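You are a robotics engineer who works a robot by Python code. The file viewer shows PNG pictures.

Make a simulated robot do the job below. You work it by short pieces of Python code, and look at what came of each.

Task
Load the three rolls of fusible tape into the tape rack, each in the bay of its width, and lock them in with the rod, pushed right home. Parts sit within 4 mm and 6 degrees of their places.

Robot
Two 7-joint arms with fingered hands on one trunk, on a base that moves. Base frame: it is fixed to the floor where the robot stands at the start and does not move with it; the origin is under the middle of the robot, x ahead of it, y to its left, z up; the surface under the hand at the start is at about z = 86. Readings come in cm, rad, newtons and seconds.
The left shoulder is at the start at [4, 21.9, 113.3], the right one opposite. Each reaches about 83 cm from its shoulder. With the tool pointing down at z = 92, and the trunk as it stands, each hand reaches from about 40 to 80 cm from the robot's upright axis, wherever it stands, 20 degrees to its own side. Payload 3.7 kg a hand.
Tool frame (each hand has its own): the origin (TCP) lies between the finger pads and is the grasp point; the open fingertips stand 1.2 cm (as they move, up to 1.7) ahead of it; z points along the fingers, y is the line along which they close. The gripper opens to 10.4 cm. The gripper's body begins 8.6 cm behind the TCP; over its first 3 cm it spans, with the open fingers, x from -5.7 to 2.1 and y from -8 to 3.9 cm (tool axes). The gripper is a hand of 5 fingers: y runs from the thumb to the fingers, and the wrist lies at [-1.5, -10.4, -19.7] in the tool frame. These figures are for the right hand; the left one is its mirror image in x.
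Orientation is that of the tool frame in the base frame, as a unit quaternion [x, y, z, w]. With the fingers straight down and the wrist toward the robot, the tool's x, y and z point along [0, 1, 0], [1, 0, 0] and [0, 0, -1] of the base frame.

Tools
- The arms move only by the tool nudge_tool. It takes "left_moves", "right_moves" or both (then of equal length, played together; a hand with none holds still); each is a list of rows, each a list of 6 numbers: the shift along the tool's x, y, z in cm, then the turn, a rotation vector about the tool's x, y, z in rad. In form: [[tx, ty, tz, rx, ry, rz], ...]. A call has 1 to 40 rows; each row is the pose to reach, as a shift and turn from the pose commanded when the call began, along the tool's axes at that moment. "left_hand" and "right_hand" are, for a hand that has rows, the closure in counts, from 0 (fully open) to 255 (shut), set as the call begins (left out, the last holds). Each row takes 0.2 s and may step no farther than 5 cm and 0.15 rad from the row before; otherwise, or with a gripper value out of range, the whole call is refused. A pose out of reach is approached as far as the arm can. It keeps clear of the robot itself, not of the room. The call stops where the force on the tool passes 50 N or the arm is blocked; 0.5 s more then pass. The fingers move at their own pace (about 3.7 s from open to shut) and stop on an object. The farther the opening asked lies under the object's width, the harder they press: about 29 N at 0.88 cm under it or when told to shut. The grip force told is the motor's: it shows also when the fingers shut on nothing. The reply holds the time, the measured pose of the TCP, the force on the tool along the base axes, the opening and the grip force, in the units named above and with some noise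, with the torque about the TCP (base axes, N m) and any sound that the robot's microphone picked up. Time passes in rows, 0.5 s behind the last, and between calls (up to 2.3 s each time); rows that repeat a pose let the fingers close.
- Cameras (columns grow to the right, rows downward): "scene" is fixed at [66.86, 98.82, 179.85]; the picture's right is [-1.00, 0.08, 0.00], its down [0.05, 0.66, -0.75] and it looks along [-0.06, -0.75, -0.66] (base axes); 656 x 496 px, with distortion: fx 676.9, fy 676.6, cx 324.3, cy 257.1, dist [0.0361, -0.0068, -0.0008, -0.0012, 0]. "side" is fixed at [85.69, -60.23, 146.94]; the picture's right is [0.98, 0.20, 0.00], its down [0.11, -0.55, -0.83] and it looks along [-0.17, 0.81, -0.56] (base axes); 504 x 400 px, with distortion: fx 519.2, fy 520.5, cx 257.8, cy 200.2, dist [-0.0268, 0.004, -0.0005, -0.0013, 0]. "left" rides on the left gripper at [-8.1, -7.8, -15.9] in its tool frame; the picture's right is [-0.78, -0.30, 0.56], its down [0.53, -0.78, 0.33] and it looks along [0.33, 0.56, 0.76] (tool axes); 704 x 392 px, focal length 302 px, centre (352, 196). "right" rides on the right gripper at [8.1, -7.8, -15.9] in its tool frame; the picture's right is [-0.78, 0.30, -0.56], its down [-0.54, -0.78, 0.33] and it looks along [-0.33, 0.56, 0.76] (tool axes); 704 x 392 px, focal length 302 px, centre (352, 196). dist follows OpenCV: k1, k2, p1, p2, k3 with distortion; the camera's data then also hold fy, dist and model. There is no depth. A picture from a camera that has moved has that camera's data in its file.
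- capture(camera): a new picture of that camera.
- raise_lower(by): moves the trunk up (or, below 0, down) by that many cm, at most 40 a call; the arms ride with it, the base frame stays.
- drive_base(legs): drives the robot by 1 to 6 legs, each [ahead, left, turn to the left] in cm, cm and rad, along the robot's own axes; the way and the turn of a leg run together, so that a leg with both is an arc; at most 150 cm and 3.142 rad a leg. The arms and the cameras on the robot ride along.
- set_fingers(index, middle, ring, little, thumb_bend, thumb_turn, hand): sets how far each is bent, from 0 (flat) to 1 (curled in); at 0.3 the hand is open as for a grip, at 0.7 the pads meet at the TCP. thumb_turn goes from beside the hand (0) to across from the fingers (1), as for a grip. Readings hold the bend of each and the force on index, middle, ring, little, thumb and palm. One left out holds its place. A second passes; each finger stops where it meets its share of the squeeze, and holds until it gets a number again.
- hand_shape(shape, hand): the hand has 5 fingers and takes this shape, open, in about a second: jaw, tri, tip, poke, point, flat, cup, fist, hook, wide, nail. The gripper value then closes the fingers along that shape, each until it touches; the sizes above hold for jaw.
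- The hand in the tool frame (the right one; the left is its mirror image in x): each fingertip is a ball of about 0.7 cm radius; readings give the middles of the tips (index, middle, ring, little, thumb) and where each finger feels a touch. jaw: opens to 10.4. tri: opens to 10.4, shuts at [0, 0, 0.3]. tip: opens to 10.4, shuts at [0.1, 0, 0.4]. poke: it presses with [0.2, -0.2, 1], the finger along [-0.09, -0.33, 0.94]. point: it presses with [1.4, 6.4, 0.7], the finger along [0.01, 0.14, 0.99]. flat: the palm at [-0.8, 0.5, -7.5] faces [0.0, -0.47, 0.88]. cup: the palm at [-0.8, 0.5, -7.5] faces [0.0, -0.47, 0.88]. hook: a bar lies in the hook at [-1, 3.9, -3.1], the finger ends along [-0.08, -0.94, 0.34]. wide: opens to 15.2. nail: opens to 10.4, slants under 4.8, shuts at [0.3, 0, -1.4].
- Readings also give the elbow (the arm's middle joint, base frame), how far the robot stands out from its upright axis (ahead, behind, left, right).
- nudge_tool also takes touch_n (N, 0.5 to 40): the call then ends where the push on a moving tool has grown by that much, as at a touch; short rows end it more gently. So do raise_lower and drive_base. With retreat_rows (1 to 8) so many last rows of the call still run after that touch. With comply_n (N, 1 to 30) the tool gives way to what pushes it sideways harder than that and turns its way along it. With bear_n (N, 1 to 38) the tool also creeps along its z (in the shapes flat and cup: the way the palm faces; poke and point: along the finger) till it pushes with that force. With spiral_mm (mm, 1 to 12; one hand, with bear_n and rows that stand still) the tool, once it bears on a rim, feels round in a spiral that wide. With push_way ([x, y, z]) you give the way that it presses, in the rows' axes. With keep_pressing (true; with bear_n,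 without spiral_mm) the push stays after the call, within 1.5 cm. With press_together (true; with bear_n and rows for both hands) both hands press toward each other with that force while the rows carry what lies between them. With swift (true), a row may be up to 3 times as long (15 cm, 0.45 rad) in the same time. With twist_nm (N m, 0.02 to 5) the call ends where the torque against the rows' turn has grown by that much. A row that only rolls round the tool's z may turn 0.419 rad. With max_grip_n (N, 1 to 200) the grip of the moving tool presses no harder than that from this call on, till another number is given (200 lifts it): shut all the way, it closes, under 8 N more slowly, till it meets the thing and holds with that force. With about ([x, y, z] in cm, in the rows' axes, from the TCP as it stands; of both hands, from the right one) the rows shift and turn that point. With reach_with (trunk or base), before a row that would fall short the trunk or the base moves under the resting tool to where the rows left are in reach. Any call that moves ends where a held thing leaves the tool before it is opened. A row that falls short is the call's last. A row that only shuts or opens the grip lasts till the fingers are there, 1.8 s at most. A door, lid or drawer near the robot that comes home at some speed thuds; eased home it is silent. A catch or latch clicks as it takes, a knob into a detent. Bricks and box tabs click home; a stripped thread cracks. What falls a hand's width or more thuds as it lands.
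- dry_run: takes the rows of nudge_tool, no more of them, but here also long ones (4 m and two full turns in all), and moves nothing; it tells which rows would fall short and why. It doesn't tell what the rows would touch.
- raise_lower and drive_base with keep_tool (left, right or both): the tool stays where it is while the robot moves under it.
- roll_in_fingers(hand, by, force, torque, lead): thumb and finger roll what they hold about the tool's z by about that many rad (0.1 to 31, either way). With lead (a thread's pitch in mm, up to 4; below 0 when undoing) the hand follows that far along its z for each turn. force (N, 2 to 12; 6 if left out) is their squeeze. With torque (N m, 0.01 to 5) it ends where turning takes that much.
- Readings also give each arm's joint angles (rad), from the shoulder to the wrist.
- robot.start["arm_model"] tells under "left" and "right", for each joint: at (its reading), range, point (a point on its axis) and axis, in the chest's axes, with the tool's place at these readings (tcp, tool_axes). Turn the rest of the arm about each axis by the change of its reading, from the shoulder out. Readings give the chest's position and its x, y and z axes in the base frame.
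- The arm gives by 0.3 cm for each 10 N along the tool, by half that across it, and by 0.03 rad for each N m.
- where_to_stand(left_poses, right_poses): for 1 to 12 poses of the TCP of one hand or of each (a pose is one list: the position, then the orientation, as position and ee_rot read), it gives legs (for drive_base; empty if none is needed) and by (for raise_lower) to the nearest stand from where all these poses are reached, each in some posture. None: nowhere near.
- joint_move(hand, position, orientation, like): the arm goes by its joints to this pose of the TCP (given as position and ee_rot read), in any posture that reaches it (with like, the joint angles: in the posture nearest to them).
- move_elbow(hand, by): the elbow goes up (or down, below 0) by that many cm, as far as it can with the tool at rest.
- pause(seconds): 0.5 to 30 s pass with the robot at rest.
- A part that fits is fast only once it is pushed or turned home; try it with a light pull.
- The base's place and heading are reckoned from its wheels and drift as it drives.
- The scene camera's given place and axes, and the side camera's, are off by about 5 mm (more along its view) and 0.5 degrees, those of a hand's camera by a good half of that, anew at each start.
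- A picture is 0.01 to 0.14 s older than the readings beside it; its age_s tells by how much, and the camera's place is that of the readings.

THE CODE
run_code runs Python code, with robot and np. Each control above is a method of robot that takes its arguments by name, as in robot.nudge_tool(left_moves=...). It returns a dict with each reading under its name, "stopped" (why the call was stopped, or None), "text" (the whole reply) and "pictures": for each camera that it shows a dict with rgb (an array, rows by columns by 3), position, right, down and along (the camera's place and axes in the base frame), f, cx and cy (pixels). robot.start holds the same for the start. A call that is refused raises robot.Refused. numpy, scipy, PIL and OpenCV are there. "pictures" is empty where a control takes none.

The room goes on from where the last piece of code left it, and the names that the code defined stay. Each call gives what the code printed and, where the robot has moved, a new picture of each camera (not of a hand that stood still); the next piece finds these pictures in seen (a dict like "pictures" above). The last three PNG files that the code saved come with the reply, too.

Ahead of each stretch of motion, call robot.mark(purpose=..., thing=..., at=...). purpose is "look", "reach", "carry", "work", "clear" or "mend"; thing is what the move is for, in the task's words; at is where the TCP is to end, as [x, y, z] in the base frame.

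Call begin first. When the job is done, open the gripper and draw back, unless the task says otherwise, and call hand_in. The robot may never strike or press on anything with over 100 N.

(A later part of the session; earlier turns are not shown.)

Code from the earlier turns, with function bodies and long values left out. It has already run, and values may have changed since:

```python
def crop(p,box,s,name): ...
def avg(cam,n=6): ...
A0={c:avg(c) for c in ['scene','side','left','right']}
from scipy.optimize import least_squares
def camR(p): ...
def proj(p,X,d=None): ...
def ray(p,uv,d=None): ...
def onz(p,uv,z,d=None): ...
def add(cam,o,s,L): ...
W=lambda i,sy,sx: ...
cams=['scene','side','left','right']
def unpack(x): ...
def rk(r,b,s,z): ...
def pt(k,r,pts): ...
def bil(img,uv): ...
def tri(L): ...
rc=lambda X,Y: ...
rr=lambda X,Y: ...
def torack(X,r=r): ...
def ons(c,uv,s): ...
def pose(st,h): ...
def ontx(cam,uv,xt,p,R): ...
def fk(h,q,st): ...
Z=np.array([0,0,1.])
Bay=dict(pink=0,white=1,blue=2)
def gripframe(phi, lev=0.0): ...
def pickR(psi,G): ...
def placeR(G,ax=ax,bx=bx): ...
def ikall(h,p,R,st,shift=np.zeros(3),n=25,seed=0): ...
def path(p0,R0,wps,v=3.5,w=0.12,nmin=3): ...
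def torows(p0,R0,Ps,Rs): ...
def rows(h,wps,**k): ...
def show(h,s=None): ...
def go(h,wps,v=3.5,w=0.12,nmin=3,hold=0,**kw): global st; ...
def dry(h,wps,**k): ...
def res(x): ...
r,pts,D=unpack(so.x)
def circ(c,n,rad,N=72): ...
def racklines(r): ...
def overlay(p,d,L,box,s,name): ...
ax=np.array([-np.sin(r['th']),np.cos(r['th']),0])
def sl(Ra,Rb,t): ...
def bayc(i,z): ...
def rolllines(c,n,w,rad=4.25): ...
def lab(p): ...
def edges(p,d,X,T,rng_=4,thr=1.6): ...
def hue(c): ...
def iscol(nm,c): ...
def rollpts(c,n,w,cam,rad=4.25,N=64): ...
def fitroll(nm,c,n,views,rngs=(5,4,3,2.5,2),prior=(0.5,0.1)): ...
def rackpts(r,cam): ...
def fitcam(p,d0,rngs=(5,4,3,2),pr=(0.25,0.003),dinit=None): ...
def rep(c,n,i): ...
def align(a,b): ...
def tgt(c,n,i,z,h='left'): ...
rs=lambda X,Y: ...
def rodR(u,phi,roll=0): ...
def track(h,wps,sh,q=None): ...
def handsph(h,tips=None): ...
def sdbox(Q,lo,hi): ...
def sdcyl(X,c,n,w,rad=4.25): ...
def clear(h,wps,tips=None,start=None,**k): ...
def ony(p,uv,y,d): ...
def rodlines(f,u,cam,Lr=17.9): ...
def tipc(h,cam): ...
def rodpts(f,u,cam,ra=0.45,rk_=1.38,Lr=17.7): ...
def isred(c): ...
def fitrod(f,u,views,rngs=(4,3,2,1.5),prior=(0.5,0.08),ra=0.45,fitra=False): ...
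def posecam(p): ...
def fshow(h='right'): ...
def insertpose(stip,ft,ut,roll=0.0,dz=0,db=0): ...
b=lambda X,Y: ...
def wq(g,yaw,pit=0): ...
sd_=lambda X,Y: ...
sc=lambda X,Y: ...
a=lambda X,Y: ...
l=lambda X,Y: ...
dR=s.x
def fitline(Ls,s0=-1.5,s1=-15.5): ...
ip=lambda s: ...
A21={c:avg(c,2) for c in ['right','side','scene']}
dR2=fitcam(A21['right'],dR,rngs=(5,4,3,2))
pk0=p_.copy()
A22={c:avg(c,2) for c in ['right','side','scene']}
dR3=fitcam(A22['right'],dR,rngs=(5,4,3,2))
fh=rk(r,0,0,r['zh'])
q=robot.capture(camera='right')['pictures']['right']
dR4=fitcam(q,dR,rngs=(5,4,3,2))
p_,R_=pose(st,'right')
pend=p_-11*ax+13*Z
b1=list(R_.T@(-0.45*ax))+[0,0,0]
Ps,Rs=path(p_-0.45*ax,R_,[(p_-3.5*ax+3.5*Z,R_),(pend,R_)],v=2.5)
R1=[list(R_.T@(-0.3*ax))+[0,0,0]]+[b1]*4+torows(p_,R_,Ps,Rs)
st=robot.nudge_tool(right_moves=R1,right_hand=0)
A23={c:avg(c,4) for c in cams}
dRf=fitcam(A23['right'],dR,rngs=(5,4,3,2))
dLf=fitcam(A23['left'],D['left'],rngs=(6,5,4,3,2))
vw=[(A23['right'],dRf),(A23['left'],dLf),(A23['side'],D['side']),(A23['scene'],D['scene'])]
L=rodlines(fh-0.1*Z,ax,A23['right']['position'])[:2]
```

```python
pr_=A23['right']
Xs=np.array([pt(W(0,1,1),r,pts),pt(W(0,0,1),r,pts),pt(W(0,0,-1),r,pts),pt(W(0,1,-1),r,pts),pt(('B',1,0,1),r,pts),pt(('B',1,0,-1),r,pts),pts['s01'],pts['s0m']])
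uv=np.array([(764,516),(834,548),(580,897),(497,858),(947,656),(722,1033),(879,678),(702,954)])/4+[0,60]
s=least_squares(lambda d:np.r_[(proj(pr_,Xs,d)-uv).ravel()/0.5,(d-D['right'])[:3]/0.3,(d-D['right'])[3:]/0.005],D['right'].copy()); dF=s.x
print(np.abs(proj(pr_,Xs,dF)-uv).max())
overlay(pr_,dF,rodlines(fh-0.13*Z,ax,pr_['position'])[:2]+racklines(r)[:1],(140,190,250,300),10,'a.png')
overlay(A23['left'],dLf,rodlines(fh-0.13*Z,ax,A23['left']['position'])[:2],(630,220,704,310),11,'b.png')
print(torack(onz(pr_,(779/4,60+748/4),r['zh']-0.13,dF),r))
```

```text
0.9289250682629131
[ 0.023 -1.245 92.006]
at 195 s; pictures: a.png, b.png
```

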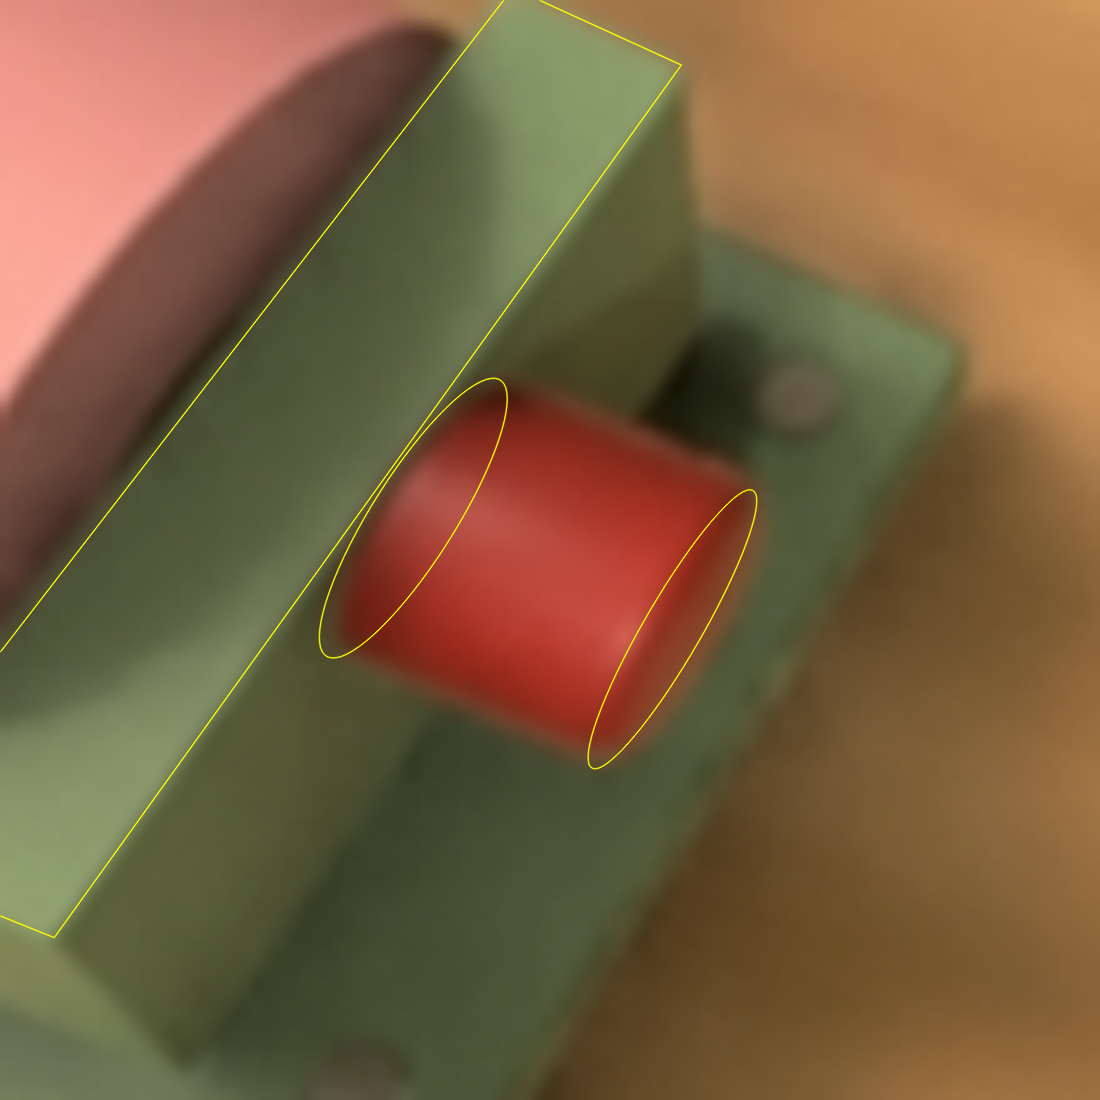

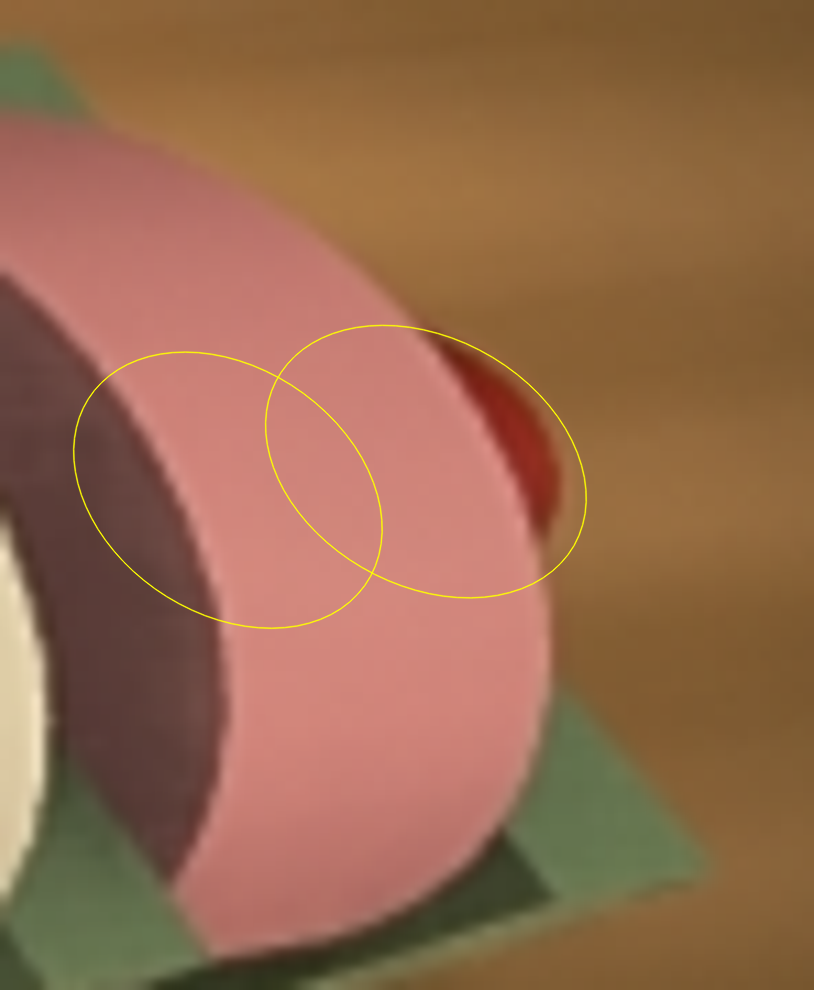

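Request:
hand_in()

```text
Handed in.
```

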